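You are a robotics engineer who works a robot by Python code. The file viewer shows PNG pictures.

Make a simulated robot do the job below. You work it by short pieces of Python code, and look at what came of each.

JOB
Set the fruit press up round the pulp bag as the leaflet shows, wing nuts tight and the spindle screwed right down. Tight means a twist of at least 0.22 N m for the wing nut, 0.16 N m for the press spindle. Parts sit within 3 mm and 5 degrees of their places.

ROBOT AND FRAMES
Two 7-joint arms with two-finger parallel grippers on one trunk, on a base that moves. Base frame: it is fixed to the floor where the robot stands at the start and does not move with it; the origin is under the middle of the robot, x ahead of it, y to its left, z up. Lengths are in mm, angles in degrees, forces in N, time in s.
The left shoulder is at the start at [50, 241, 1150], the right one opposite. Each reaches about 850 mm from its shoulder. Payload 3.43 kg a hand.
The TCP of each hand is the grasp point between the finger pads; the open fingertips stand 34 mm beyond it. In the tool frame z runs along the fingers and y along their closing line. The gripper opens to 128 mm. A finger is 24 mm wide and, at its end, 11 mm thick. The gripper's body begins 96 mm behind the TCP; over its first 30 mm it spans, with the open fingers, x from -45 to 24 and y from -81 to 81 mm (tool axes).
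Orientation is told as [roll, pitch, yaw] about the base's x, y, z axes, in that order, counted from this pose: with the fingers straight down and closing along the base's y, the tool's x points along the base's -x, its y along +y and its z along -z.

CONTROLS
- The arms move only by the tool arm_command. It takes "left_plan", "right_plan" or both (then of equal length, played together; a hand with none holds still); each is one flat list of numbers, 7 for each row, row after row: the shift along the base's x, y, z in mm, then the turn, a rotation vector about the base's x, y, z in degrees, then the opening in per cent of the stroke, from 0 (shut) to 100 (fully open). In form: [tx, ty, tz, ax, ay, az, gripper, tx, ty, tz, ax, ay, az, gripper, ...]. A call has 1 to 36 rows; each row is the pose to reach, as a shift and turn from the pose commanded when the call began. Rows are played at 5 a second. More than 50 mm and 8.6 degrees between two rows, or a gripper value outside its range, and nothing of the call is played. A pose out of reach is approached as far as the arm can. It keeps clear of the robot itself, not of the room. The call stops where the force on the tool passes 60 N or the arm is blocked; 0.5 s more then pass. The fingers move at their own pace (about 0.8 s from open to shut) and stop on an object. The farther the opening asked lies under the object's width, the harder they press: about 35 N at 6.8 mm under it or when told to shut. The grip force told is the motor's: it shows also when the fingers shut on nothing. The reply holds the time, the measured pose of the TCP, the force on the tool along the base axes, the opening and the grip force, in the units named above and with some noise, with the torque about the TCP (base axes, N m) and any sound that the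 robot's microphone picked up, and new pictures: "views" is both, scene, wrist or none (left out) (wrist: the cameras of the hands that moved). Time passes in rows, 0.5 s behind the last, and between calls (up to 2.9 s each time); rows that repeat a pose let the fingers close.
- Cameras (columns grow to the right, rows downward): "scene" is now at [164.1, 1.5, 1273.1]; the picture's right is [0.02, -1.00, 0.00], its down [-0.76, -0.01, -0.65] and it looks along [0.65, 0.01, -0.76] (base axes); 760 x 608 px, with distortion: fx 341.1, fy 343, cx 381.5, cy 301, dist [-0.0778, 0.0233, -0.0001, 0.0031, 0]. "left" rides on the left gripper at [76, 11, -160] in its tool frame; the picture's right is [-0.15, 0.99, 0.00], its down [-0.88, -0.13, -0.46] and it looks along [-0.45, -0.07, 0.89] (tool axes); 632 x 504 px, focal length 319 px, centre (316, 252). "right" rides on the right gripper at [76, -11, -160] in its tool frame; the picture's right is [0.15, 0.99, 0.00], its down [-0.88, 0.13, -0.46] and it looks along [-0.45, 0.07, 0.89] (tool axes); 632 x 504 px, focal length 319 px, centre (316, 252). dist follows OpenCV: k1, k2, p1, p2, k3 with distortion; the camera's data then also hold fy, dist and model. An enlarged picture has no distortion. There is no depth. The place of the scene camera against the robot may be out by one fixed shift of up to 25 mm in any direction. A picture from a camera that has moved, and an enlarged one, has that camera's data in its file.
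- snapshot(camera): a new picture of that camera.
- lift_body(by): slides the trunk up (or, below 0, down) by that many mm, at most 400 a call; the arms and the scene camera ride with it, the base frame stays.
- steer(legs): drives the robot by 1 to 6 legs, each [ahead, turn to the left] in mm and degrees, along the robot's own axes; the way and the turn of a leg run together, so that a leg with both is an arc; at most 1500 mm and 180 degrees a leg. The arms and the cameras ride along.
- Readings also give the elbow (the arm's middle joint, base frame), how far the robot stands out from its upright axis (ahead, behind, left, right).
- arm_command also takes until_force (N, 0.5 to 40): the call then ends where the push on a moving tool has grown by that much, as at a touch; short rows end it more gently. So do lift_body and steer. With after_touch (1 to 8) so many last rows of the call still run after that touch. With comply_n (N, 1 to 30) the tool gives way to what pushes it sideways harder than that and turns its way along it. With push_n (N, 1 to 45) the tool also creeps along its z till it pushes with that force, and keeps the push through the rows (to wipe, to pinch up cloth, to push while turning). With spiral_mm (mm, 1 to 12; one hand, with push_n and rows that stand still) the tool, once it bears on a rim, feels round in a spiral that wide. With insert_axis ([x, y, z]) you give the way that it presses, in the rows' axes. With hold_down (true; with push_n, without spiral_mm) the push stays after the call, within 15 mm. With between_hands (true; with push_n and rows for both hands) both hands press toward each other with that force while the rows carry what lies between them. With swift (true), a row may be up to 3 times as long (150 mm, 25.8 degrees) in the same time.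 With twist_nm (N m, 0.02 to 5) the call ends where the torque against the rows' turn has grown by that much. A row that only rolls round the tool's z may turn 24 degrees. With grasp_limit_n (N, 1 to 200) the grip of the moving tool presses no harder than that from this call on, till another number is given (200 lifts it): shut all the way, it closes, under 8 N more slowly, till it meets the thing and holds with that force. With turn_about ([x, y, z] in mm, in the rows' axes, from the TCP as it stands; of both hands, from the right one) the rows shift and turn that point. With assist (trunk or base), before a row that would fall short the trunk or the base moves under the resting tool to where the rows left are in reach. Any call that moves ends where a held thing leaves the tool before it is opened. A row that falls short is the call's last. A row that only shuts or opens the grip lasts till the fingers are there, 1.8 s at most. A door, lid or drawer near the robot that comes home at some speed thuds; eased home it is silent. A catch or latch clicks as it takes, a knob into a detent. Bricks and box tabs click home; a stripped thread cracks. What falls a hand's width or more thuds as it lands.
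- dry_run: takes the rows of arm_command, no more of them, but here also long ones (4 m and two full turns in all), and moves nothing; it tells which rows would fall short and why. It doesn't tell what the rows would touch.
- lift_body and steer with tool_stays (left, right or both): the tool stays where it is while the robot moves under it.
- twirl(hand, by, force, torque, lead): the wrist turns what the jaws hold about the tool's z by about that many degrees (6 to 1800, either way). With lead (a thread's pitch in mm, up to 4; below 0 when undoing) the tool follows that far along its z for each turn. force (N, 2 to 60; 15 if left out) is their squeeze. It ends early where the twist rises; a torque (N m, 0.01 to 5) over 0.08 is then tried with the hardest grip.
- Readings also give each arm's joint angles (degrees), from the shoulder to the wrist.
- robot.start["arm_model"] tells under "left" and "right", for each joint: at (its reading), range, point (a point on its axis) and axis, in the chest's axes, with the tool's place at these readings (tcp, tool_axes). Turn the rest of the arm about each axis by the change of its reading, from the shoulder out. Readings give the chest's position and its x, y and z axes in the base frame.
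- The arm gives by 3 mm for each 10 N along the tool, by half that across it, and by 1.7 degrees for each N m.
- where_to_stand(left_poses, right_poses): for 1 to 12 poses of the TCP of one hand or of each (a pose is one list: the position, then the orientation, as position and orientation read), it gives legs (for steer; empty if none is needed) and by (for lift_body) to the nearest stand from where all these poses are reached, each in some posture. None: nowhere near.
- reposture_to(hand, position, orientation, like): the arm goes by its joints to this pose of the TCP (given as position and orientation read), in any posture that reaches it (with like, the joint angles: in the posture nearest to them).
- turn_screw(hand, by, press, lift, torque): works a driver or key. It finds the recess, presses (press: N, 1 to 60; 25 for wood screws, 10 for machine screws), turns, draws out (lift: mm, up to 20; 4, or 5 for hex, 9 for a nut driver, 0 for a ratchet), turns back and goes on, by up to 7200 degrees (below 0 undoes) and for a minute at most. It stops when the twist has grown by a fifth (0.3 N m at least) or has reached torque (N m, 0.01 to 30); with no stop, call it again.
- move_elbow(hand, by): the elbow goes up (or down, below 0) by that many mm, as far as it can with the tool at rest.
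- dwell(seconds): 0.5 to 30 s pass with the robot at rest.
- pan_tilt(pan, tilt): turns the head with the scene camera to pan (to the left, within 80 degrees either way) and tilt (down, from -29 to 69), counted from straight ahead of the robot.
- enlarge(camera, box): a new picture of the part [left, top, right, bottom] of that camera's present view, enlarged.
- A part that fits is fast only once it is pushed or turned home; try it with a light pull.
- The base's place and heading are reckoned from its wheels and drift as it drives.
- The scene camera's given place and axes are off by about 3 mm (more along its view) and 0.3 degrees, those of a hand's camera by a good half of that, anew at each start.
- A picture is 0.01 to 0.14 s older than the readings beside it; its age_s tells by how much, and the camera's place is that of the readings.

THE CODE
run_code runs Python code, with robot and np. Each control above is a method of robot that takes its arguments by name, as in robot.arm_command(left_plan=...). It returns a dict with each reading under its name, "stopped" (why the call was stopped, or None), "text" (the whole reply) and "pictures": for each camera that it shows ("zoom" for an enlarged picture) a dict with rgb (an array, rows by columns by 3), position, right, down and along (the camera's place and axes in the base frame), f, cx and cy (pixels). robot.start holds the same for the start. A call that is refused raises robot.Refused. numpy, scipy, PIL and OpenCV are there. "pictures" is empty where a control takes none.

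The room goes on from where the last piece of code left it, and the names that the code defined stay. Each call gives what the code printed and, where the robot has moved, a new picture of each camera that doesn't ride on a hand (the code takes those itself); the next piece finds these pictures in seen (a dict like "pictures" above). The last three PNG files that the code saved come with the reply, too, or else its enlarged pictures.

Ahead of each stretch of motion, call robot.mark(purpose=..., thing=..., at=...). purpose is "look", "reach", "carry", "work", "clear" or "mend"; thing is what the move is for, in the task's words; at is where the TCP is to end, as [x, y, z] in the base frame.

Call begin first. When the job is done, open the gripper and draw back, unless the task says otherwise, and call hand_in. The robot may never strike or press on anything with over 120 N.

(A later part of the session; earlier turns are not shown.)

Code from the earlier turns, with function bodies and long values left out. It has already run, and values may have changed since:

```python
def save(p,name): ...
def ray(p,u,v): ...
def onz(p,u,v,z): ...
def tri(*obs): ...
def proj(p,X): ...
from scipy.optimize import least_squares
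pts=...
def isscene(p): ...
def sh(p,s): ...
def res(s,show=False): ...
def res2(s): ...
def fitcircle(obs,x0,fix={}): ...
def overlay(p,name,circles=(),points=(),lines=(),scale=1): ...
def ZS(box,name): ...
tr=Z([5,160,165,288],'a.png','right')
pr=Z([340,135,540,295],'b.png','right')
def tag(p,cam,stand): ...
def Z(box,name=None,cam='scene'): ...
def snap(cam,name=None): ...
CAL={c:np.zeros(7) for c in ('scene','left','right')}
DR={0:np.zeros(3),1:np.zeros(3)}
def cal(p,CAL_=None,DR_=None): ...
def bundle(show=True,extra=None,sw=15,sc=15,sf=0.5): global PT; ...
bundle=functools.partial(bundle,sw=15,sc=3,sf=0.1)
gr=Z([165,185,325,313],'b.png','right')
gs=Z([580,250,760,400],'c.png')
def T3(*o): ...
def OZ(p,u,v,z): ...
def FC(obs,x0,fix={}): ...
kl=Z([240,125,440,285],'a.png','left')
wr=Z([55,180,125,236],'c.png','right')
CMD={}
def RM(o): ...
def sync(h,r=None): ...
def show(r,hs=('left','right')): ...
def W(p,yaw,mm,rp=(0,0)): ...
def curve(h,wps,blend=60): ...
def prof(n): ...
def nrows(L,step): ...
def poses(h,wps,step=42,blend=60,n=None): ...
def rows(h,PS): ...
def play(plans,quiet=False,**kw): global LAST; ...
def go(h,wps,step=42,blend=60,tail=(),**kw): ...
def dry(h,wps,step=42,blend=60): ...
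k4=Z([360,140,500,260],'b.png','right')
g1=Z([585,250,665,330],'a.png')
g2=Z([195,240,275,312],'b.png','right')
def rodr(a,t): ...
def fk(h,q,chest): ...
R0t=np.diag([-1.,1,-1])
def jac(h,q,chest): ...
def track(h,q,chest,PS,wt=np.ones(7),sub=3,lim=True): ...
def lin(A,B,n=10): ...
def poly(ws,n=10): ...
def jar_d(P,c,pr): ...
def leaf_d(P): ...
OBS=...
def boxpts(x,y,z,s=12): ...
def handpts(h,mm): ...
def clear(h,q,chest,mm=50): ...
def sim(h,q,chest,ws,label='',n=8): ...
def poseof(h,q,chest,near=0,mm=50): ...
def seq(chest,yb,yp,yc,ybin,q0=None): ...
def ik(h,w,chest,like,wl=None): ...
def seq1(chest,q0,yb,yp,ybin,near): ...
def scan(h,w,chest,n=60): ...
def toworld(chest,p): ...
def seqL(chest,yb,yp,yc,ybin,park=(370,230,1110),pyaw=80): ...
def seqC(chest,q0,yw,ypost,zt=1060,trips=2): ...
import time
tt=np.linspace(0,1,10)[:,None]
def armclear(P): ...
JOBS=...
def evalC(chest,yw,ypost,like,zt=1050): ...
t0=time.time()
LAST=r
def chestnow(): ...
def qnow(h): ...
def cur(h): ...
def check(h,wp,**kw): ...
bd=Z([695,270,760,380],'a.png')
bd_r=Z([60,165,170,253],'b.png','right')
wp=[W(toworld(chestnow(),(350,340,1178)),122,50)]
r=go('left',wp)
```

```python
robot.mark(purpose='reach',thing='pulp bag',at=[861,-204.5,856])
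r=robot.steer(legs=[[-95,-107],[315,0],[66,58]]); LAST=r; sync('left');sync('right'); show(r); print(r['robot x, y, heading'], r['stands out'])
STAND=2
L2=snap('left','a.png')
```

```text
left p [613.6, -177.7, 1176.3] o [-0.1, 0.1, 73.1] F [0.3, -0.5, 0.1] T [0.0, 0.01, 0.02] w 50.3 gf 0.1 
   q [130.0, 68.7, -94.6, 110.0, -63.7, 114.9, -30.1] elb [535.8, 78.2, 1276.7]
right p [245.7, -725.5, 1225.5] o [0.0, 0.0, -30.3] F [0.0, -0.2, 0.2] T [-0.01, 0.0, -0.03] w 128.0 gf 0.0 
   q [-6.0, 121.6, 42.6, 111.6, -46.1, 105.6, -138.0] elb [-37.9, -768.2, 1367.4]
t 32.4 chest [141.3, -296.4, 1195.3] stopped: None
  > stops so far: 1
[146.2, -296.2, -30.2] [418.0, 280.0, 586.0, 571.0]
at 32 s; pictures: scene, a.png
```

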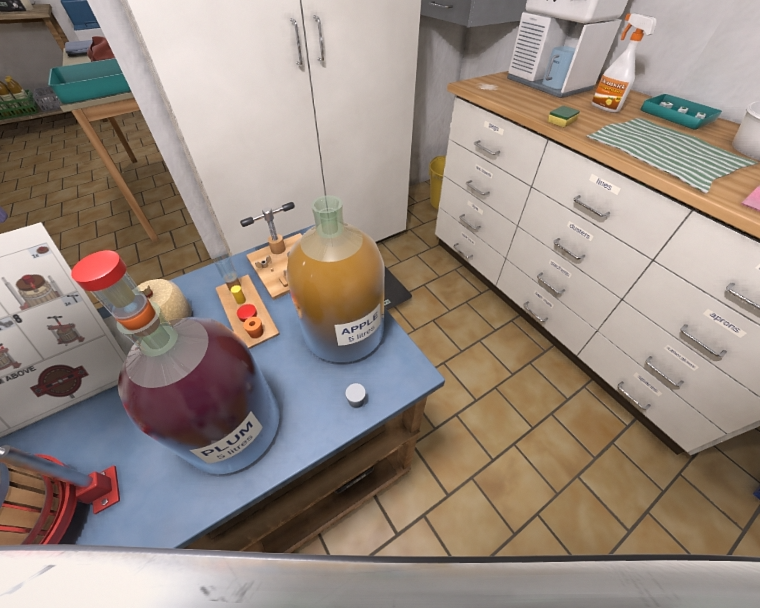

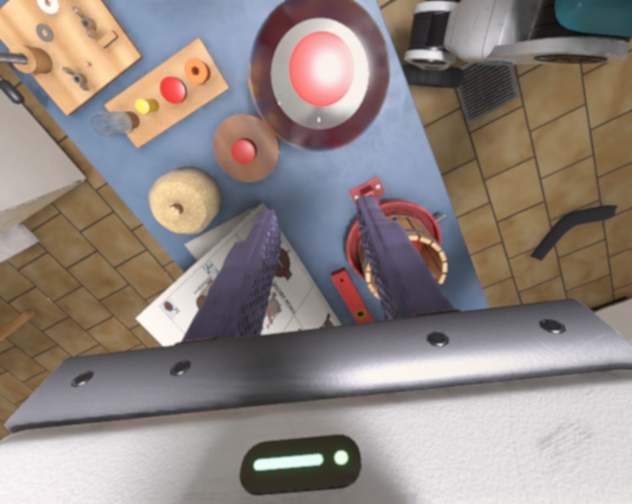

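```python
sp2=Z([205,190,345,350],'a.png')
l2a=Z([140,100,400,250],'b.png','left')
robot.mark(purpose='look',thing='fruit press',at=CMD['left']['p'].tolist())
r=robot.pan_tilt(pan=62,tilt=46); LAST=r
S2=tag(r['pictures']['scene'],'scene',2); print(S2['position'])
l2b=Z([0,0,240,160],'c.png','left')
```

```text
[ 285.  -280.3 1323.6]
at 34 s; pictures: scene, a.png, b.png, c.png
```

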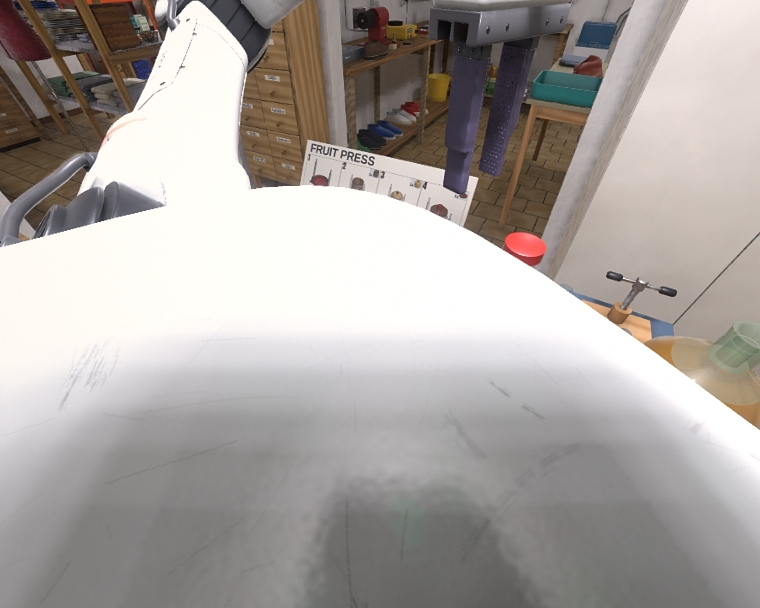

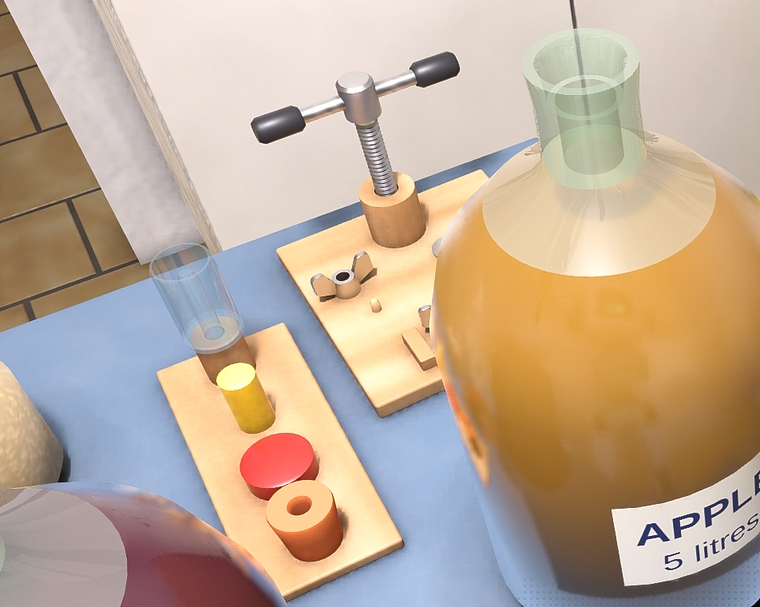

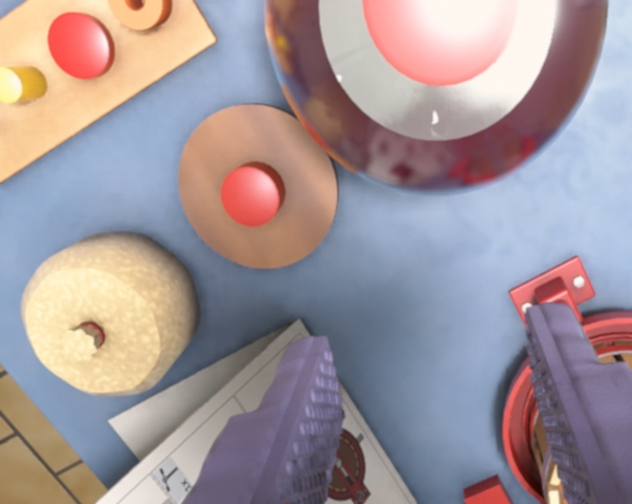

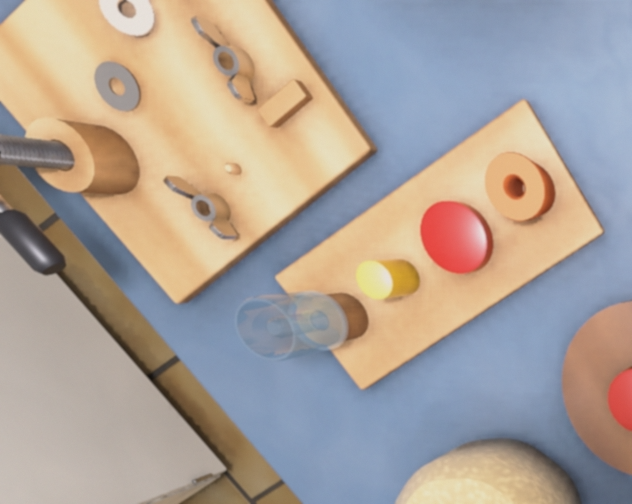

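```python
pts['boss']+=[(l2a,251,196)]; pts['leaf']+=[(l2a,301,319)]; pts['boltR']+=[(l2a,578.5,283)]
pts['peg']+=[(l2b,228,167),(sp2,376,302),(bd,476,381),(bd_r,390,309)]
pts['brd']+=[(l2b,361,388),(sp2,157,373),(bd,42,265)]
pts['n2']=[(l2b,203,207),(sp2,343,276),(bd,433,311),(gs,653,258)]
pts['n1']=[(l2b,226,61),(bd,651,493),(bd_r,299,174),(wr,395,202)]
pts['w2']=[(l2b,116.5,86),(bd,628.5,371),(bd_r,212.5,302.5),(wr,257,412)]
pts['w1']=[(l2b,126,8),(bd,748,459),(bd_r,161.5,197),(wr,167,239)]
pts['bcor']=[(l2b,371,151),(sp2,381,409),(bd_r,529,152),(tr,541,150)]
pts['sp']=[(sp2,354,81),(tr,182,446)]
bundle(True)
```

```text
cap [ 510.3 -458.3  769.8] [0.8 0.8 0.4]
lab1 [ 586.7 -466.4  808.5] [0.7 0.8 0.1]
lab2 [ 587.  -466.6  868.1] [0.6 0.5 0.1]
boltL [535.9 154.7 745.6] [0.6 0.4 0.3 0.4]
boltR [547.3 -45.9 745.6] [0.3 0.3 0.3 0.3 0.6]
hole [688.2 107.3 757.2] [0.1 0.2 0.7 0.8 0.4]
postR [568.8 -44.6 962. ] [0.3 0.5 0.4 0.3 0.4]
postL [557.1 155.7 962.1] [0.5 0.9 0.2 0.4 0.1]
shL [557.4 155.5 926.6] [0.5 0.7 0.8 0.5 0.6 0.4]
cornR [ 464.4 -618.6  738.8] [0.4 0.4]
shR [568.4 -44.5 926.4] [0.2 0.2 0.3 0.2 0.1]
barC [685.3 207.8 756.5] [0.6 0.6]
boss [ 733.8 -212.3  781.7] [0.7 0.7 0.4 0.4]
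peg [ 893.4 -432.3  754. ] [0.4 0.3 0.3 0.3 0.6 0.3]
leaf [ 758.  -111.7  744. ] [0.2 0.7 0.2 0.6]
brd [ 911.5 -297.9  742.5] [0.8 0.5 0.7 0.4 0.2]
n2 [ 918.7 -420.9  760.7] [0.2 0.3 0.3 0.7]
n1 [ 853.9 -470.5  760.2] [0.2 0.1 0.5 0.4]
w2 [ 925.8 -493.2  748.7] [0.1 0.2 0.3 0.5]
w1 [ 890.  -515.4  753.2] [0.1 0.1 0.5 0.4]
bcor [ 817.2 -407.1  740.1] [1.1 0.8 0.1 0.3]
sp [ 957.2 -467.8  867.6] [0.4 0.4]
{'scene': [3.23, -0.36, 0.75, -0.07, 0.19, 0.21, 0.02], 'left': [-0.34, 0.23, 2.25, -0.11, 0.06, -0.05, 0.01], 'right': [2.12, 1.1, -1.27, 0.04, -0.07, -0.05, -0.05], 'w': [-20.05, 9.05, -8.01]} {0: [7.82, 11.58, 0.72], 1: [7.2, 14.3, 0.98], 2: [0.0, 0.0, 0.0]} 72.79058947548009
at 34 s; pictures: none, as the robot has not moved
```

```python
OBS1=dict(OBS)
def from1(X):
    d=DR[1]; c0=np.array([557,45,0.]); return rodr([0,0,1],np.radians(d[2]))@(np.array(X,float)-c0)+c0+[d[0],d[1],0]
def to1(P):
    d=DR[1]; c0=np.array([557,45,0.]); return (P-c0-[d[0],d[1],0])@rodr([0,0,1],np.radians(d[2]))+c0
OBS={k:(lambda P,f=f:f(to1(P))) for k,f in OBS1.items()}
kn,e=T3((g1,456,137),(g2,258,385),(l2a,81,341)); print(kn,e)
bt,e=FC([(gr,[(165,395),(255,321),(349,400),(255,475)]),(gs,[(93,85),(150,50),(240,185),(305,150)])],[866,-212,815,45]); print(bt)
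wp=[W([790,-184,1090],75,50),W([bt[0],bt[1],990],75,50),W([bt[0],bt[1],915],75,50)]
check('left',wp)
robot.mark(purpose='reach',thing='pulp bag',at=[bt[0],bt[1],858])
r=go('left',wp,views='wrist'); Lg=r['pictures']['left']; save(Lg,'a.png')
lg=Z([200,90,430,274],'b.png','left')
```

```text
[ 869.4 -183.1  846.9] [0.5827824817311008, 2.155977740383429, 2.5909528047176695]
[ 870.2 -182.8  821.5   45.3]
sim q [  92.   47. -105.   50.  -80.   80.  -73.] elb [ 608.  -43. 1198.] err 0.1 margin [41. 70. 42. 35. 83.  1. 99.] [(('hand', 'leaf'), 42), (('hand', 'lock'), 58), (('wr', 'leaf'), 72)]
13 rows: every row is in reach
left p [870.1, -183.9, 915.4] o [-0.1, -0.2, 74.8] F [-0.3, 0.4, 1.0] T [0.02, -0.01, -0.01] w 50.3 gf 0.0 
   q [91.4, 46.9, -103.5, 49.7, -81.3, 81.0, -73.0] elb [609.3, -41.7, 1196.9]
t 37.1 chest [140.9, -296.5, 1195.6] stopped: None
  > left joints allow a turn about the tool's z of: [100.0, -250.0]
  > stops so far: 1
at 37 s; pictures: scene, a.png, b.png
```

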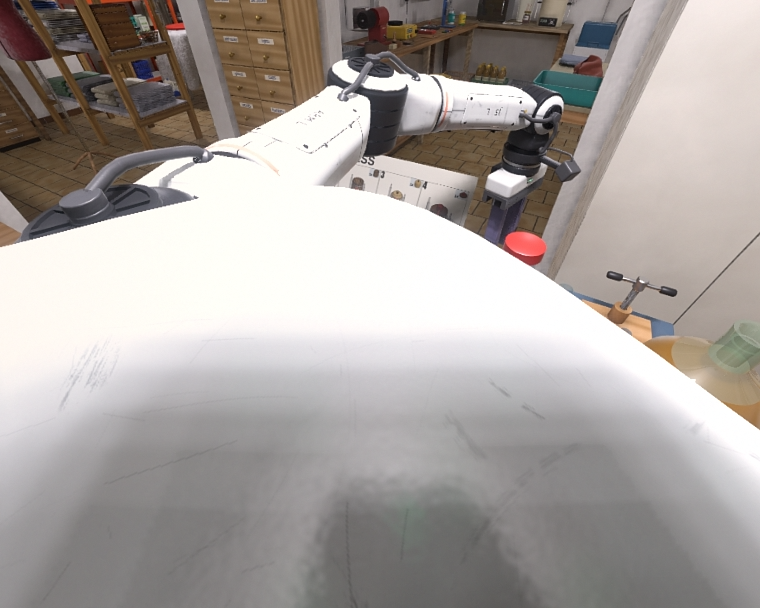

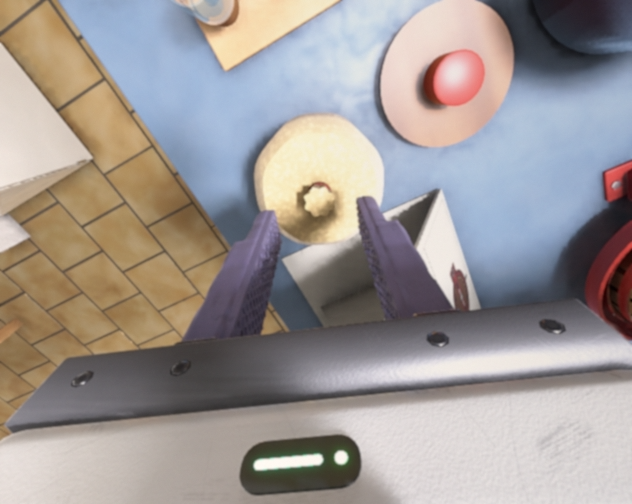

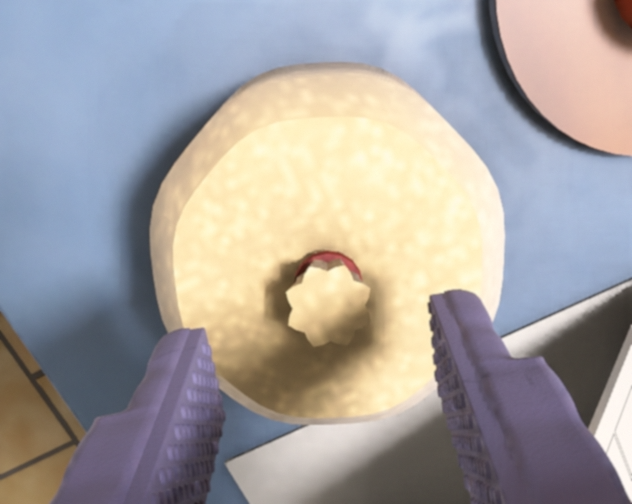

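```python
lg2=Z([370,0,632,210],'b.png','left')
print(T3((g1,456,137),(g2,258,385),(lg,328,303)))
print(FC([(gr,[(165,395),(255,321),(349,400),(255,475)]),(gs,[(93,85),(150,50),(240,185),(305,150)]),(lg,[(174,260),(320,115),(484,250),(330,419),(215,168),(440,158)])],[866,-212,815,45]))
def toolpts(h,P,r=None):
    r=r or LAST; return np.array(r[h+'_position'])+np.array(P,float)@(RM(r[h+'_orientation']).as_matrix()@R0t).T
overlay(cal(lg),'a.png',points=toolpts('left',[[12,25,34],[12,-25,34],[-12,25,34],[-12,-25,34],[12,36,34],[12,-36,34],[0,0,34],[0,0,69]]),circles=[[870,-183.5,821.5,45.5],[870,-183.5,806,55]])
```

```text
(array([ 868.8, -182.8,  848.2]), [0.8313300697753117, 1.7516737256310602, 1.7469372321337826])
(array([ 867.8, -182.6,  823.6,   45.5]), array([ 0.1, -0.7, -0.9,  0.7,  0.7, -0.7, -0.7, -1.5,  0.2,  1. ,  0.7,
       -0.3, -0. ,  1.3]))
at 37 s; pictures: b.png, a.png
```

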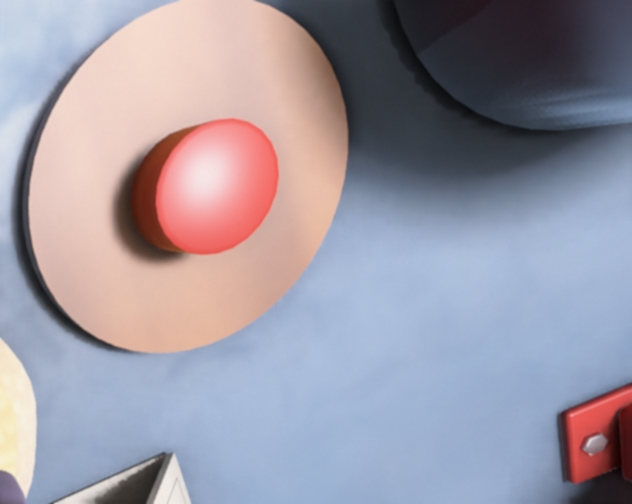

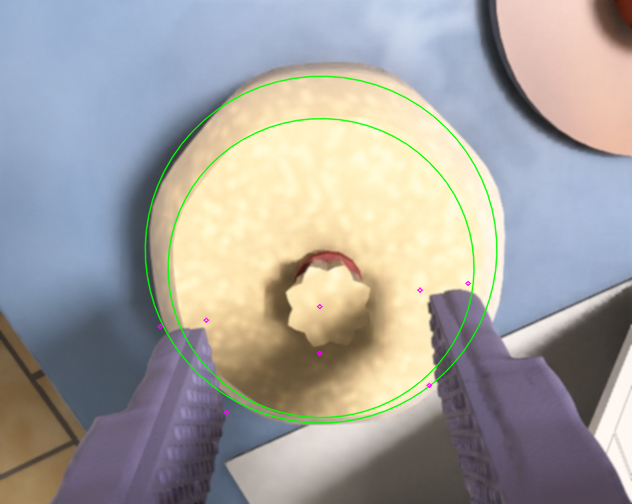

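```python
gG=np.array([868.3,-183,859.5])
r=go('left',[W(gG,75,44)],step=25,tail=[0,0],views='wrist'); save(r['pictures']['left'],'a.png')
lg3=Z([170,100,460,332],'b.png','left')
pts['boss']+=[(lg2,217,186)]; pts['leaf']+=[(lg2,174,453)]; pts['boltR2']=[(lg2,596,444),(pr,70,159),(k4,30,190)]
bundle(False); PC=(PT['postL']+PT['postR']+PT['shL']+PT['shR'])/4; print(PC,PT['postL'],PT['postR'],PT['boss'],PT['boltR2'])
```

```text
left p [869.2, -183.8, 861.3] o [-0.2, -0.2, 74.8] F [-0.1, -0.7, -0.3] T [0.17, -0.04, 0.03] w 22.9 gf 35.2 
   q [85.0, 45.4, -103.2, 47.1, -81.2, 75.2, -73.9] elb [611.5, -48.9, 1169.7]
t 39.1 chest [140.9, -296.5, 1195.6] stopped: None
  > left_mean force: [-0.5, -0.32, 0.52]
  > right_mean force: [0.22, -0.14, 0.46]
  > left joints allow a turn about the tool's z of: [90.0, -250.0]
  > stops so far: 1
{'scene': [3.07, -0.76, 1.07, -0.14, 0.27, 0.35, 0.02], 'left': [-0.54, 0.63, 2.45, -0.01, -0.0, 0.11, -0.03], 'right': [3.52, 0.83, -1.31, 0.11, -0.11, 0.1, -0.05], 'w': [-19.93, 9.03, -7.61]} {0: [10.22, 10.39, 0.77], 1: [9.25, 12.34, 1.01], 2: [0.0, 0.0, 0.0]} 77.73467753384526
[563.9  53.4 945.6] [558.4 153.2 963.3] [569.6 -46.3 963.3] [ 732.9 -213.6  784. ] [591.5 -46.2 750.2]
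at 39 s; pictures: scene, a.png, b.png
```

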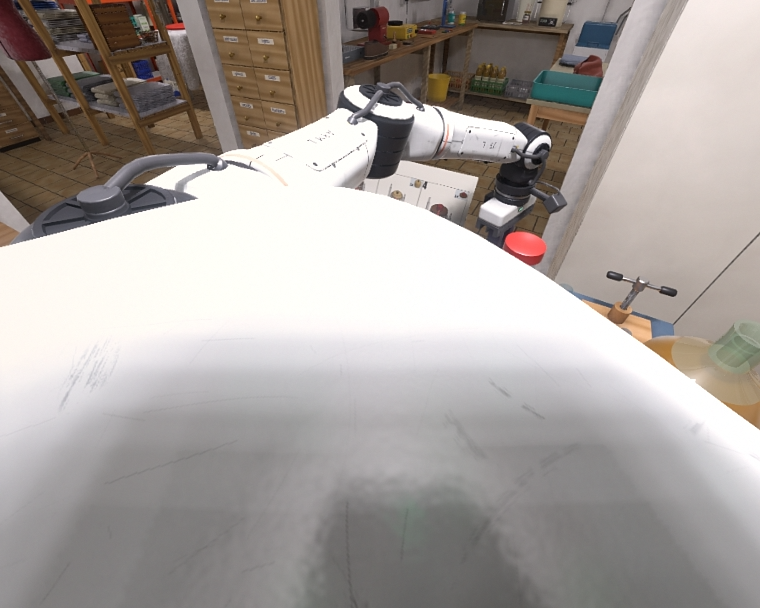

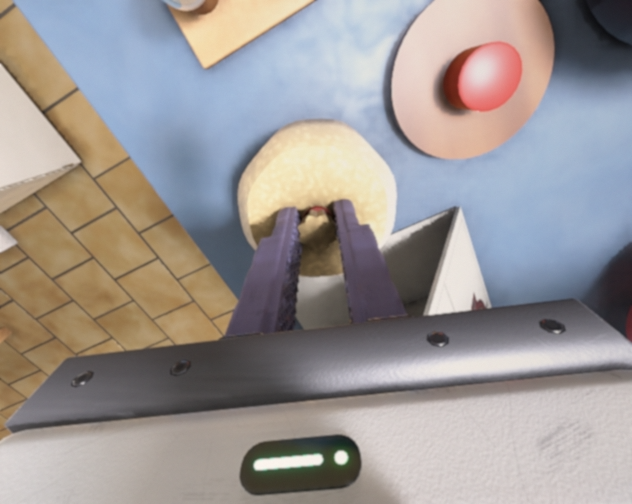

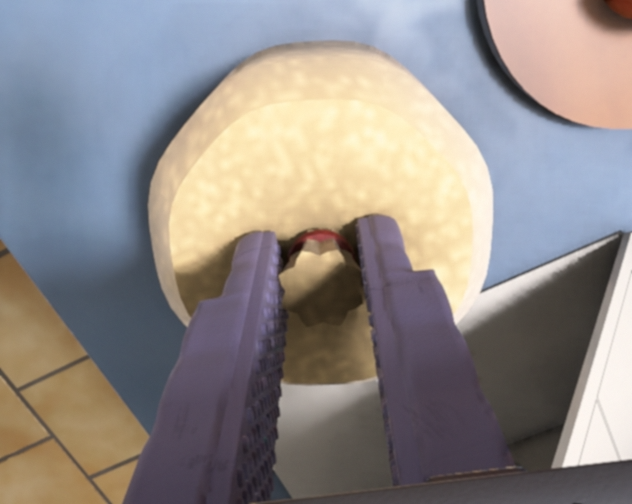

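```python
wp=[W([862,-189,950],75,0),W([760,-170,1050],90,0),W([680,40,1055],120,0),W([PC[0],PC[1],1055],130,0),W([PC[0],PC[1],1030],130,0)]
check('left',wp,blend=[45,60,60,14],step=36)
robot.mark(purpose='carry',thing='pulp bag',at=[PC[0],PC[1],907])
r=go('left',wp,blend=[45,60,60,14],step=36,tail=[0],views='wrist'); Lh=r['pictures']['left']; save(Lh,'a.png')
lh=Z([170,20,520,300],'b.png','left')
```

```text
sim q [108. 122. -85. 125. -86. 112. -16.] elb [ 323.  194. 1154.] err 4.5 margin [51. 25. 44. 19. 75.  0. 98.] [(('hand', 'leaf'), 34), (('wr', 'leaf'), 49), (('hand', 'postL'), 88)]
19 rows: every row is in reach
left p [565.2, 53.2, 1032.6] o [0.3, 0.0, 130.1] F [1.2, 0.1, -8.1] T [0.0, 0.0, 0.01] w 22.9 gf 34.7 
   q [96.1, 122.1, -77.8, 125.0, -82.3, 106.1, -16.1] elb [318.2, 198.9, 1182.3]
t 43.4 chest [141.6, -296.0, 1194.3] stopped: None
  > left joints allow a turn about the tool's z of: [150.0, -190.0]
  > stops so far: 1
at 43 s; pictures: scene, a.png, b.png
```

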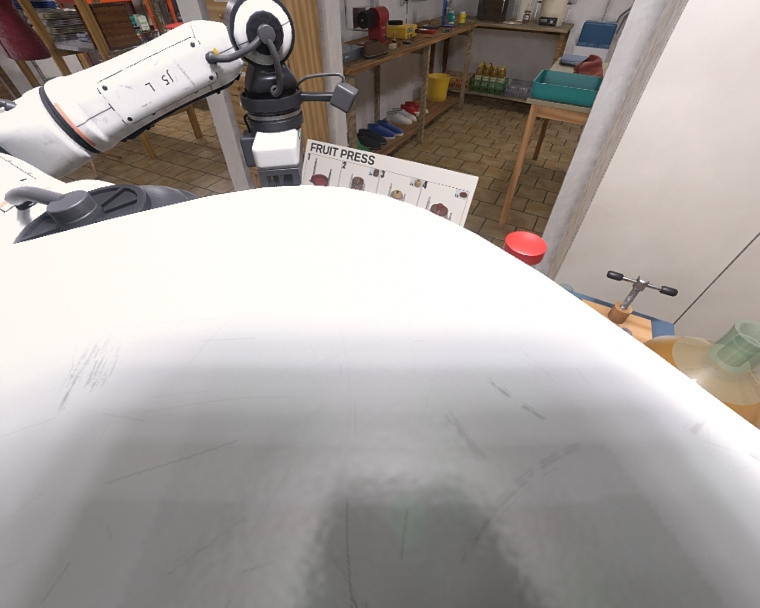

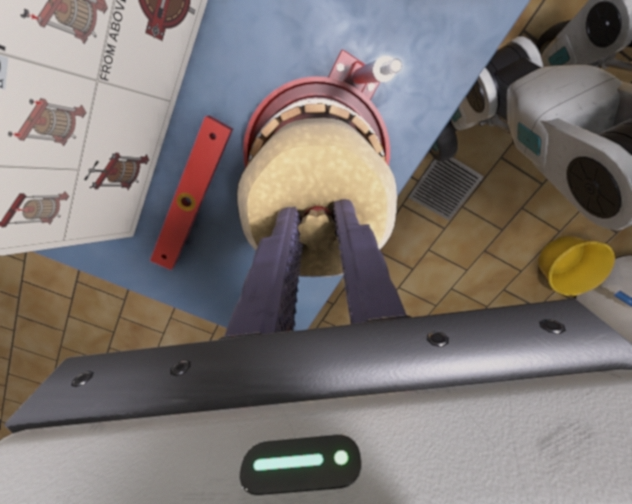

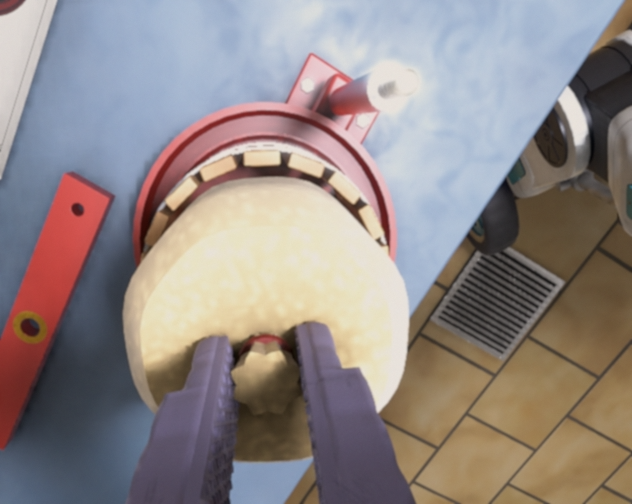

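```python
lh2=Z([320,35,420,115],'a.png','left'); lh3=Z([90,105,300,273],'b.png','left'); lh4=Z([225,80,415,232],None,'left')
overlay(cal(lh4),'c.png',circles=[[PC[0],PC[1],893,58.5],[PC[0],PC[1],893,64.6],[565,53.5,1032.6-39,45.5]])
```

```text
at 43 s; pictures: a.png, b.png, c.png
```

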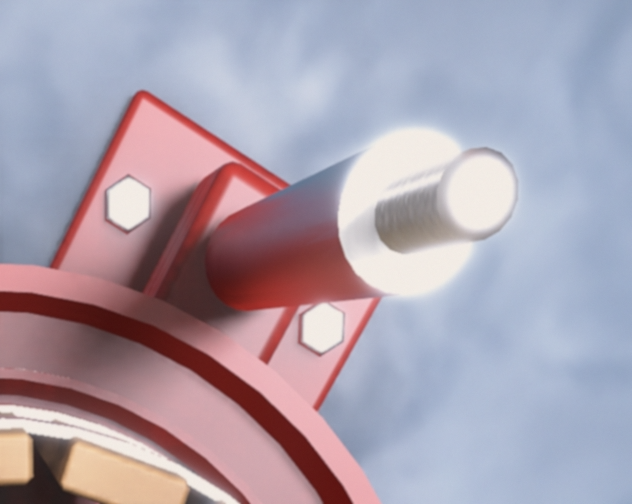

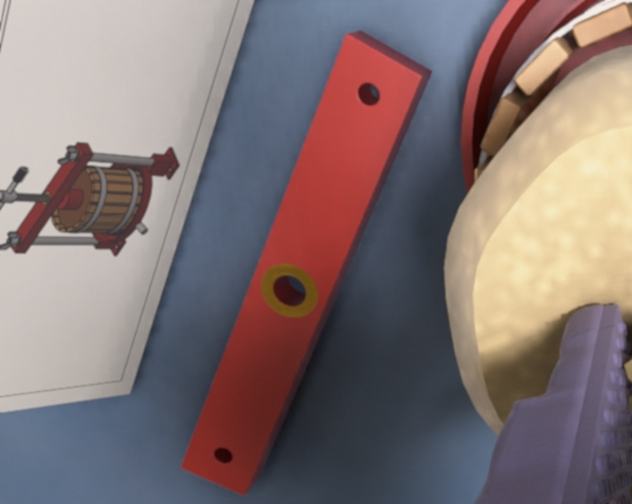

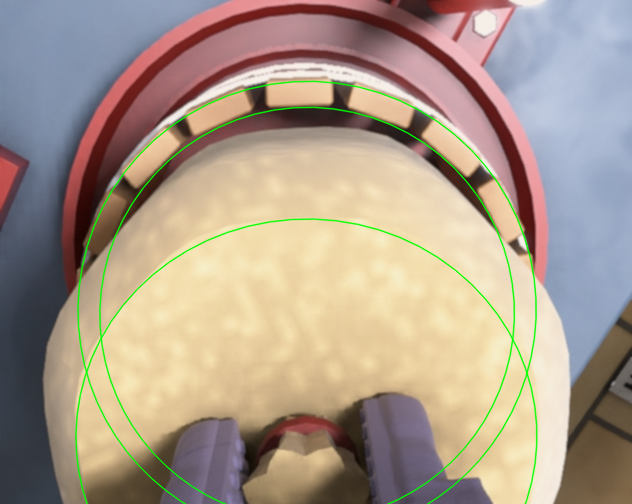

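```python
pts['postR']+=[(lh2,482,192)]; pts['shR']+=[(lh2,411,212)]; pts['boltR']+=[(lh2,322,327)]; pts['boltR2']+=[(lh2,128,203)]
pts['hole']+=[(lh3,368.5,94)]; pts['barC']+=[(lh3,289.5,290.5),(kl,235,382)]; pts['holeL']=[(lh3,223.5,455),(kl,404,408)]
bundle(True); PC=(PT['postL']+PT['postR']+PT['shL']+PT['shR'])/4; print(PC)
q=CMD['left']['p']+[-0.4,-0.3,0]
r=play({'left':[W([q[0],q[1],z],130,0) for z in list(np.arange(1025,914,-5.))+[912,910,908,906,904,902,900]]},until_force=8,views='wrist')
save(r['pictures']['left'],'a.png')
```

```text
cap [ 511.7 -458.2  771.6] [0.8 0.7 0.3]
lab1 [ 587.7 -466.5  809.9] [0.7 0.7 0.1]
lab2 [ 588.2 -466.7  869.2] [0.5 0.5 0.1]
boltL [537.7 151.6 748.9] [0.7 0.5 0.2 0.4]
boltR [548.5 -47.9 748.9] [0.3 0.3 0.1 0.3 0.7 0.4]
hole [689.2 104.2 759.8] [0.  0.4 0.8 0.8 0.5 0.1]
postR [570.3 -46.7 963.8] [0.3 0.4 0.3 0.3 0.3 0.2]
postL [559.3 152.4 963.8] [0.7 0.8 0.3 0.4 0.1]
shL [559.5 152.2 928.6] [0.4 0.7 0.9 0.5 0.6 0.4]
cornR [ 465.8 -618.   740.1] [0.5 0.5]
shR [570.1 -46.7 928.2] [0.2 0.2 0.3 0.2 0.1 0.3]
barC [685.8 204.  760.1] [0.6 0.6 0.1 0.2]
boss [ 733.6 -213.7  784.2] [0.7 0.8 0.2 0.3 0.3]
peg [ 892.8 -433.6  755. ] [0.4 0.3 0.3 0.4 0.7 0.3]
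leaf [ 758.2 -113.8  746.2] [0.3 0.7 0.1 0.8 0.4]
brd [ 910.6 -299.5  744.2] [0.9 0.5 0.7 0.4 0.2]
n2 [ 918.  -422.3  761.6] [0.2 0.2 0.3 0.7]
n1 [ 853.1 -471.4  761.5] [0.2 0.  0.4 0.4]
w2 [ 924.9 -494.4  749.7] [0.1 0.2 0.4 0.4]
w1 [ 889.2 -516.4  754.2] [0.2 0.1 0.5 0.3]
bcor [ 816.9 -408.4  740.9] [1.1 0.7 0.2 0.4]
sp [ 957.1 -469.6  867.6] [0.2 0.2]
boltR2 [592.3 -46.2 750.1] [0.3 0.2 0.1 0.3]
holeL [682.7 303.9 759.8] [0.1 0.1]
{'scene': [4.11, -0.79, 1.09, -0.16, 0.22, 0.39, 0.02], 'left': [-1.39, 1.13, 2.69, 0.03, 0.02, 0.11, -0.03], 'right': [3.16, 0.91, -1.02, 0.11, -0.09, 0.12, -0.06], 'w': [-19.42, 9.07, -7.44]} {0: [11.29, 10.47, 0.78], 1: [9.9, 12.26, 1.01], 2: [0.0, 0.0, 0.0]} 81.0867862227526
[564.8  52.8 946.1]
left p [563.4, 52.6, 906.5] o [0.2, -0.1, 130.1] F [-0.3, -1.5, -4.6] T [0.02, -0.04, -0.01] w 22.9 gf 34.5 
   q [82.4, 123.4, -96.6, 126.3, -94.2, 77.2, -16.6] elb [309.7, 195.5, 1208.9]
t 50.0 chest [141.4, -295.5, 1193.5] stopped: stopped in row 30 (left hand): the force on the tool changed by as much as was asked; the commanded pose now lies on the row's line, as far along as the tool got
  > left joints allow a turn about the tool's z of: [150.0, -190.0]
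  > stops so far: 1
  > stopped in row 30 (left hand): the force on the tool changed by as much as was asked; the commanded pose now lies on the row's line, as far along as the tool got
at 50 s; pictures: scene, a.png
```

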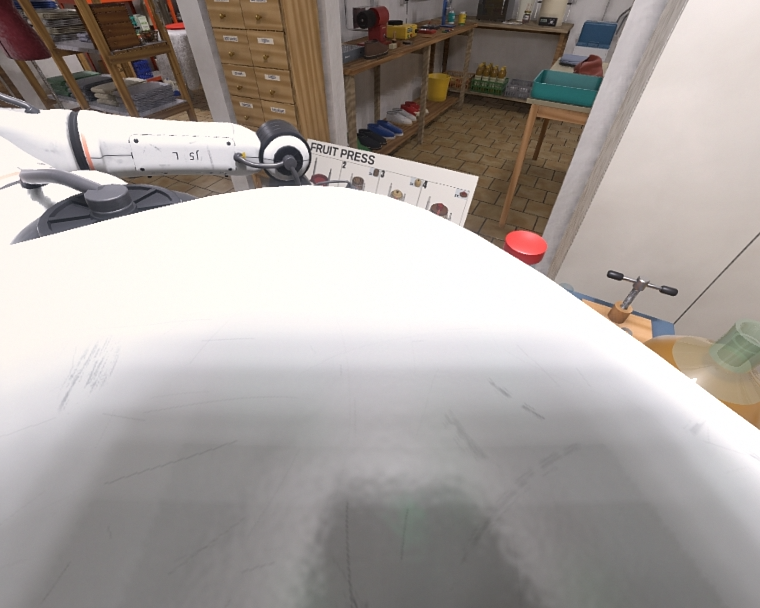

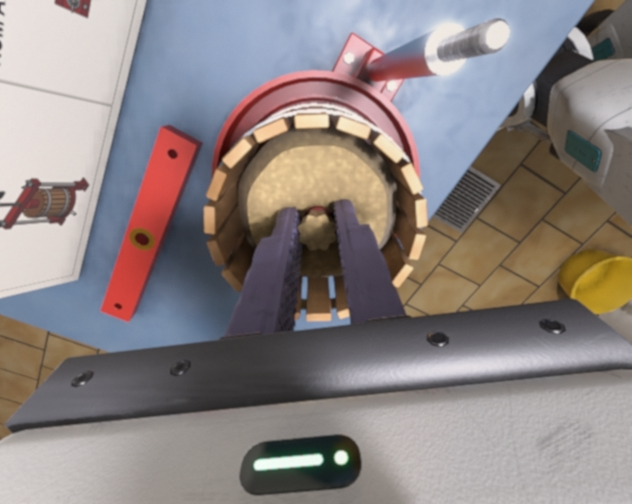

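```python
li1=Z([325,0,525,160],'a.png','left'); li2=Z([60,115,320,323],'b.png','left')
def go2(h,pre,wps,step=42,blend=60,tail=(),chk=True,**kw):
    CM0=dict(CMD[h]); CMD[h]=dict(p=pre[-1][:3],o=pre[-1][3:6],g=pre[-1][6])
    PS=list(pre)+list(poses(h,wps,step,blend)); CMD[h]=CM0
    for g in tail: q=PS[-1].copy(); q[6]=g/1.28; PS.append(q)
    return PS
def chk(h,PS):
    sim(h,qnow(h),chestnow(),[cur(h)]+list(PS),'sim',n=1); print(len(PS),robot.dry_run(**{h+'_plan':rows(h,PS)})['text'])
q=CMD['left']['p'].copy(); B=PT['boss']
PS=go2('left',[W(q+[0,0,-1],130,38)]*2,[W([q[0],q[1],1020],130,38),W([700,-70,1020],180,62),W([B[0]+4,B[1]+4,960],192,62),W([B[0],B[1],860],192,62)],blend=[35,60,45])
chk('left',PS)
```

```text
sim q [  69.   61.  -79.   93. -100.   83.   73.] elb [ 572.   37. 1137.] err 0.1 margin [85. 22. 50. 17. 64. 14. 99.] [(('hand', 'postR'), 39), (('hand', 'plum'), 43), (('hand', 'postL'), 52)]
20 every row is in reach
at 50 s; pictures: scene, a.png, b.png
```

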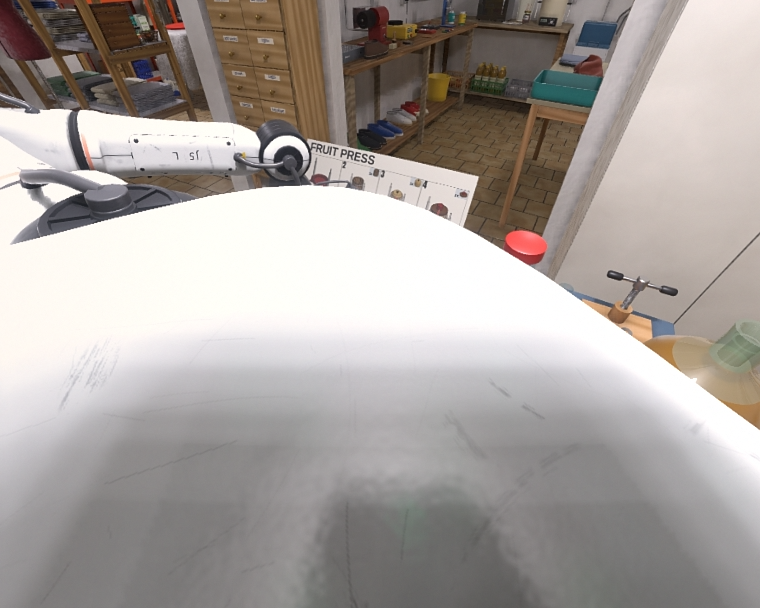

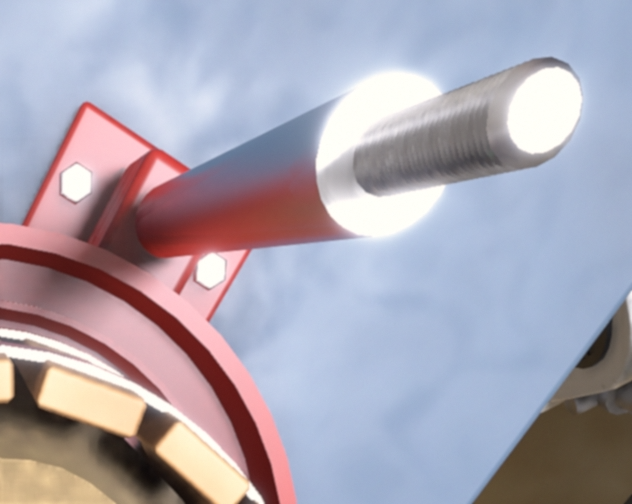

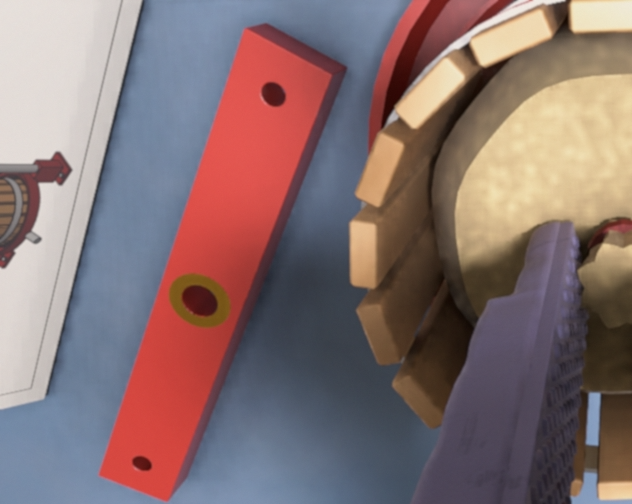

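```python
robot.mark(purpose='reach',thing='press plate',at=[B[0],B[1],795])
r=play({'left':PS},views='wrist'); save(r['pictures']['left'],'a.png')
lp=Z([200,90,430,274],'b.png','left')
pts['postR']+=[(li1,544,110)]; pts['shR']+=[(li1,384,153)]; pts['boltR']+=[(li1,210,271)]; pts['boltR2']+=[(li1,76,182)]
pts['hole']+=[(li2,273,94)]; pts['barC']+=[(li2,200,300)]; pts['holeL']+=[(li2,142,463.5)]
```

```text
left p [733.0, -213.4, 858.9] o [-0.1, 0.1, -168.2] F [-0.9, -0.5, -0.1] T [0.03, 0.02, 0.03] w 62.7 gf 0.0 
   q [68.5, 61.6, -78.5, 92.6, -100.6, 83.1, 72.6] elb [572.1, 35.8, 1135.8]
t 54.4 chest [140.8, -296.3, 1191.6] stopped: None
  > left joints allow a turn about the tool's z of: [240.0, -100.0]
  > stops so far: 1
at 54 s; pictures: scene, a.png, b.png
```

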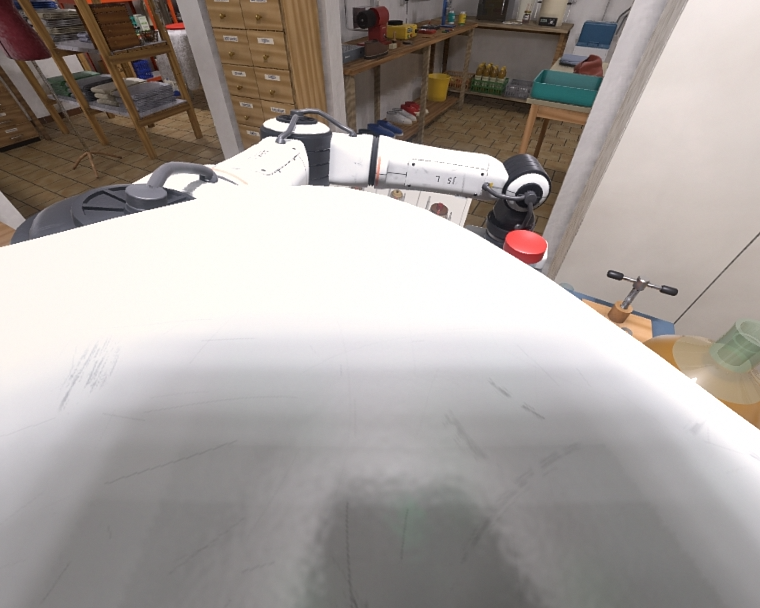

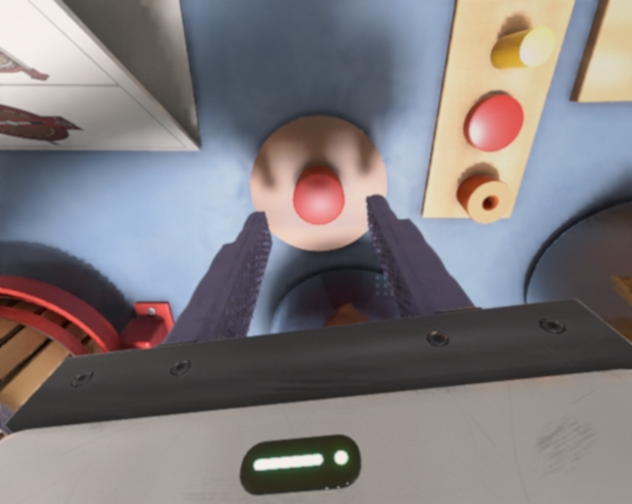

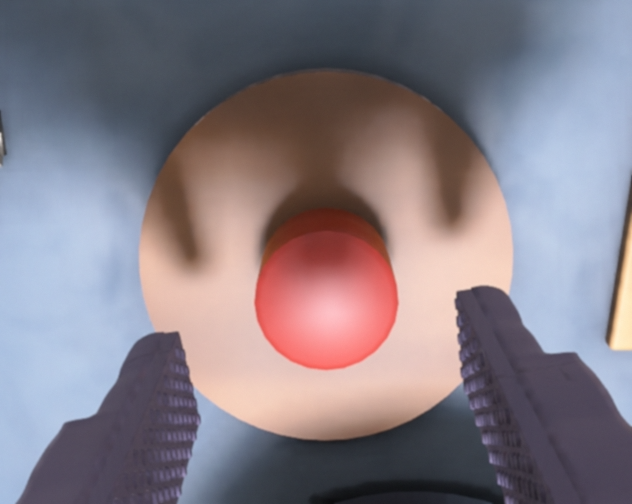

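```python
Lp=r['pictures']['left']
pts['boss']+=[(lp,326.5,298)]; pts['leaf']+=[(Lp,197,149)]
SHOT={}
def skey(p): return (p['cam'],tuple(np.round(p['position'],1)))
def cal(p,CAL_=None,DR_=None,SH_=None):
    C=(CAL_ or CAL); c=C[p['cam']].copy()
    s=(SHOT if SH_ is None else SH_).get(skey(p))
    if s is not None: c[:6]+=s
    A=np.array([p['right'],p['down'],p['along']],float).T
    q=dict(p); pos=np.array(p['position'],float)+A@c[:3]
    if p['cam']=='scene': pos=pos+C['w']
    v=np.radians(c[3:6]); n=np.linalg.norm(v)
    A2=A@rodr(v/n,n) if n>0 else A
    d=(DR_ or DR).get(p['stand'],np.zeros(3))
    Rz=rodr([0,0,1],np.radians(d[2])); c0=np.array([557,45,0.])
    pos=Rz@(pos-c0)+c0+[d[0],d[1],0]; A2=Rz@A2
    q['position']=pos; q['right'],q['down'],q['along']=A2.T
    q['f']=p['f']*(1+c[6]/100)
    if 'fy' in p: q['fy']=p['fy']*(1+c[6]/100)
    return q
def bundle(show=True,extra=None,keys=None):
    global PT
    stands=[s for s in sorted({p['stand'] for o in pts.values() for p,_,_ in o}) if s!=STAND]
    shots=sorted({skey(p) for o in pts.values() for p,_,_ in o}); n0=24+3*len(stands)
    names=list(pts); obs=[(i,p,u,v) for i,k in enumerate(names) for p,u,v in pts[k]]
    rep={}
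    for _,p,_,_ in obs: rep.setdefault(skey(p),p)
    si=np.array([shots.index(skey(p)) for _,p,_,_ in obs]); pi=np.array([o[0] for o in obs])
    dc=np.array([np.array([p['right'],p['down'],p['along']],float)@ray(p,u,v)[1] for _,p,u,v in obs])
    ff=np.array([min(p['f'],1300) for _,p,_,_ in obs])
    def unpack(x):
        C={c:x[7*i:7*i+7] for i,c in enumerate(('scene','left','right'))}; C['w']=x[21:24]
        D={s:x[24+3*i:27+3*i] for i,s in enumerate(stands)}; D[STAND]=np.zeros(3)
        return C,D,{k:x[n0+6*i:n0+6*i+6] for i,k in enumerate(shots)}
    def rs(x,fin=False):
        C,D,S_=unpack(x); cs_=[cal(rep[k],C,D,S_) for k in shots]
        O=np.array([c['position'] for c in cs_])[si]; A=np.array([[c['right'],c['down'],c['along']] for c in cs_])[si]
        d=np.einsum('ni,nij->nj',dc,A); d/=np.linalg.norm(d,axis=1)[:,None]
        M=np.eye(3)-d[:,:,None]*d[:,None,:]; w=np.ones(len(obs))
        for it in range(2):
            AA=np.zeros((len(names),3,3)); bb=np.zeros((len(names),3))
            np.add.at(AA,pi,M*(w**2)[:,None,None]); np.add.at(bb,pi,np.einsum('nij,nj->ni',M,O)*(w**2)[:,None])
            X=np.linalg.solve(AA,bb[:,:,None])[:,:,0]; w=1/(0.1+0.8*np.linalg.norm(X[pi]-O,axis=1)/ff)
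        E=np.cross(X[pi]-O,d); P=dict(zip(names,X))
        if fin:
            if show:
                for i,k in enumerate(names):
                    if keys is None or k in keys: print(k,X[i],np.linalg.norm(E[pi==i],axis=1))
            return P
        out=list((E*w[:,None]).ravel())
        out+=list((P['postL']-P['shL'])[:2]/0.3)+list((P['postR']-P['shR'])[:2]/0.3)
        out+=[(P['postL']-P['postR'])[2]/0.3,(P['shL']-P['shR'])[2]/0.3,(P['boltL']-P['boltR'])[2]/0.3]
        out+=list(C['scene']/[3,3,4,.3,.3,.3,.01])+list(C['left']/[1.5,1.5,2.2,.17,.17,.17,.01])+list(C['right']/[1.5,1.5,2.2,.17,.17,.17,.01])+list(C['w']/15)
        for s in stands: out+=list(D[s]/[15,15,2])
        for k in shots: out+=list(S_[k]/[.45,.45,.45,.08,.08,.08])
        if extra: out+=list(extra(C,D,P))
        return np.array(out)
    x0=np.concatenate([CAL[c] for c in ('scene','left','right','w')]+[DR.get(s,np.zeros(3)) for s in stands]+[SHOT.get(k,np.zeros(6)) for k in shots])
    f=least_squares(rs,x0,loss='soft_l1',f_scale=2,max_nfev=25); C,D,S_=unpack(f.x); CAL.update(C); DR.update(D); SHOT.update(S_)
    PT=rs(f.x,True)
    print({k:np.round(v,2).tolist() for k,v in CAL.items()},{k:np.round(v,2).tolist() for k,v in DR.items()},f.cost,len(obs))
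bundle()
print(FC([(lp,[(139,260),(328,71),(513,255),(328,440),(195,125),(460,125)]),(lg2,[(28,200),(348,140),(162,353),(280,295),(100,55)])],[733,-213,752,57]))
print(FC([(lp,[(255,300),(398,300),(326,230),(327,369)]),(lg2,[(156,195),(278,175),(232,119),(203,254)])],[733,-213,782,20]))
```

```text
cap [ 512.5 -459.6  769.9] [0.2 0.1 0.2]
lab1 [ 588.8 -467.8  808.4] [0.1 0.1 0. ]
lab2 [ 589.2 -468.   868. ] [0.1 0.1 0.1]
boltL [537.3 152.4 746.8] [0.5 0.3 0.4 0.4]
boltR [548.4 -47.7 746.9] [0.  0.1 0.2 0.1 1.1 0.2 0.2]
hole [689.2 105.2 758.2] [0.2 0.2 0.6 0.5 0.3 0.2 0.1]
postR [570.2 -46.5 962.6] [0.1 0.5 0.6 0.4 0.2 0.1 0.1]
postL [559.  153.3 962.2] [0.3 0.5 0.2 0.1 0.1]
shL [558.9 153.1 927.3] [0.5 0.8 0.9 0.4 0.3 0.3]
cornR [ 467.3 -620.1  738.3] [0.1 0.1]
shR [570.3 -46.6 926.5] [0.  0.4 0.4 0.4 0.2 0.2 0.2]
barC [685.8 205.2 758.5] [0.6 0.4 0.2 0.1 0.2]
boss [ 734.7 -213.7  782.9] [0.5 0.4 0.2 0.2 0.3 0.2]
peg [ 893.5 -432.6  755. ] [0.1 0.6 0.4 0.2 0.6 0.2]
leaf [ 759.2 -113.2  744.8] [0.2 0.2 0.1 0.8 0.3 1.3]
brd [ 911.7 -298.5  743.8] [0.5 0.5 0.7 0.4 0.4]
n2 [ 918.8 -421.2  761.6] [0.2 0.3 0.2 0.5]
n1 [ 854.3 -470.9  760.8] [0.2 0.1 0.2 0.1]
w2 [ 926.1 -493.6  749.2] [0.1 0.1 0.1 0.1]
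w1 [ 890.3 -515.7  753.8] [0.2 0.1 0.2 0.1]
bcor [ 817.6 -407.7  741.2] [1.2 0.6 0.3 0.1]
sp [ 957.2 -468.1  868. ] [0.1 0.1]
boltR2 [592.4 -45.5 747.9] [0.3 0.4 0.1 0.1 0.1]
holeL [682.3 305.4 758.3] [0.1 0.1 0.2]
{'scene': [2.24, 0.72, -0.35, -0.09, 0.17, 0.27, 0.0], 'left': [-1.91, 0.98, 2.96, -0.02, 0.04, -0.01, 0.0], 'right': [0.71, 0.89, -0.66, 0.05, -0.03, 0.01, 0.0], 'w': [-17.3, 6.62, -8.3]} {0: [9.66, 11.08, 0.79], 1: [8.37, 13.68, 1.05], 2: [0.0, 0.0, 0.0]} 33.699689201477284 112
(array([ 736.1, -213.7,  760.4,   55.9]), array([ 0.1, -0.5,  0.1,  1.1, -0.5, -0.1,  1.5, -0.2,  0.8, -1.1, -1.3]))
(array([ 735.5, -213.6,  786.8,   19.7]), array([-0.2,  0. , -0.6,  0.7,  0.6, -0.5, -0.4,  0.3]))
at 54 s; pictures: none, as the robot has not moved
```

```python
gP=np.array([734.8,-213.8,795])
r=go('left',[W(gP,192,58)],step=25,tail=[0,0],views='wrist'); save(r['pictures']['left'],'a.png')
lp2=Z([170,100,460,332],'b.png','left')
```

```text
left p [734.5, -212.3, 792.9] o [0.0, 0.1, -168.2] F [0.0, 0.7, 0.3] T [-0.07, 0.07, -0.02] w 39.0 gf 34.6 
   q [62.2, 58.5, -80.5, 87.1, -104.0, 75.1, 71.2] elb [569.4, 22.9, 1113.4]
t 56.9 chest [140.8, -296.3, 1191.6] stopped: None
  > left_mean force: [-0.07, 0.05, -0.07]
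  > right_mean force: [-0.14, 0.07, -0.05]
  > left joints allow a turn about the tool's z of: [240.0, -100.0]
  > stops so far: 1
at 57 s; pictures: scene, a.png, b.png
```

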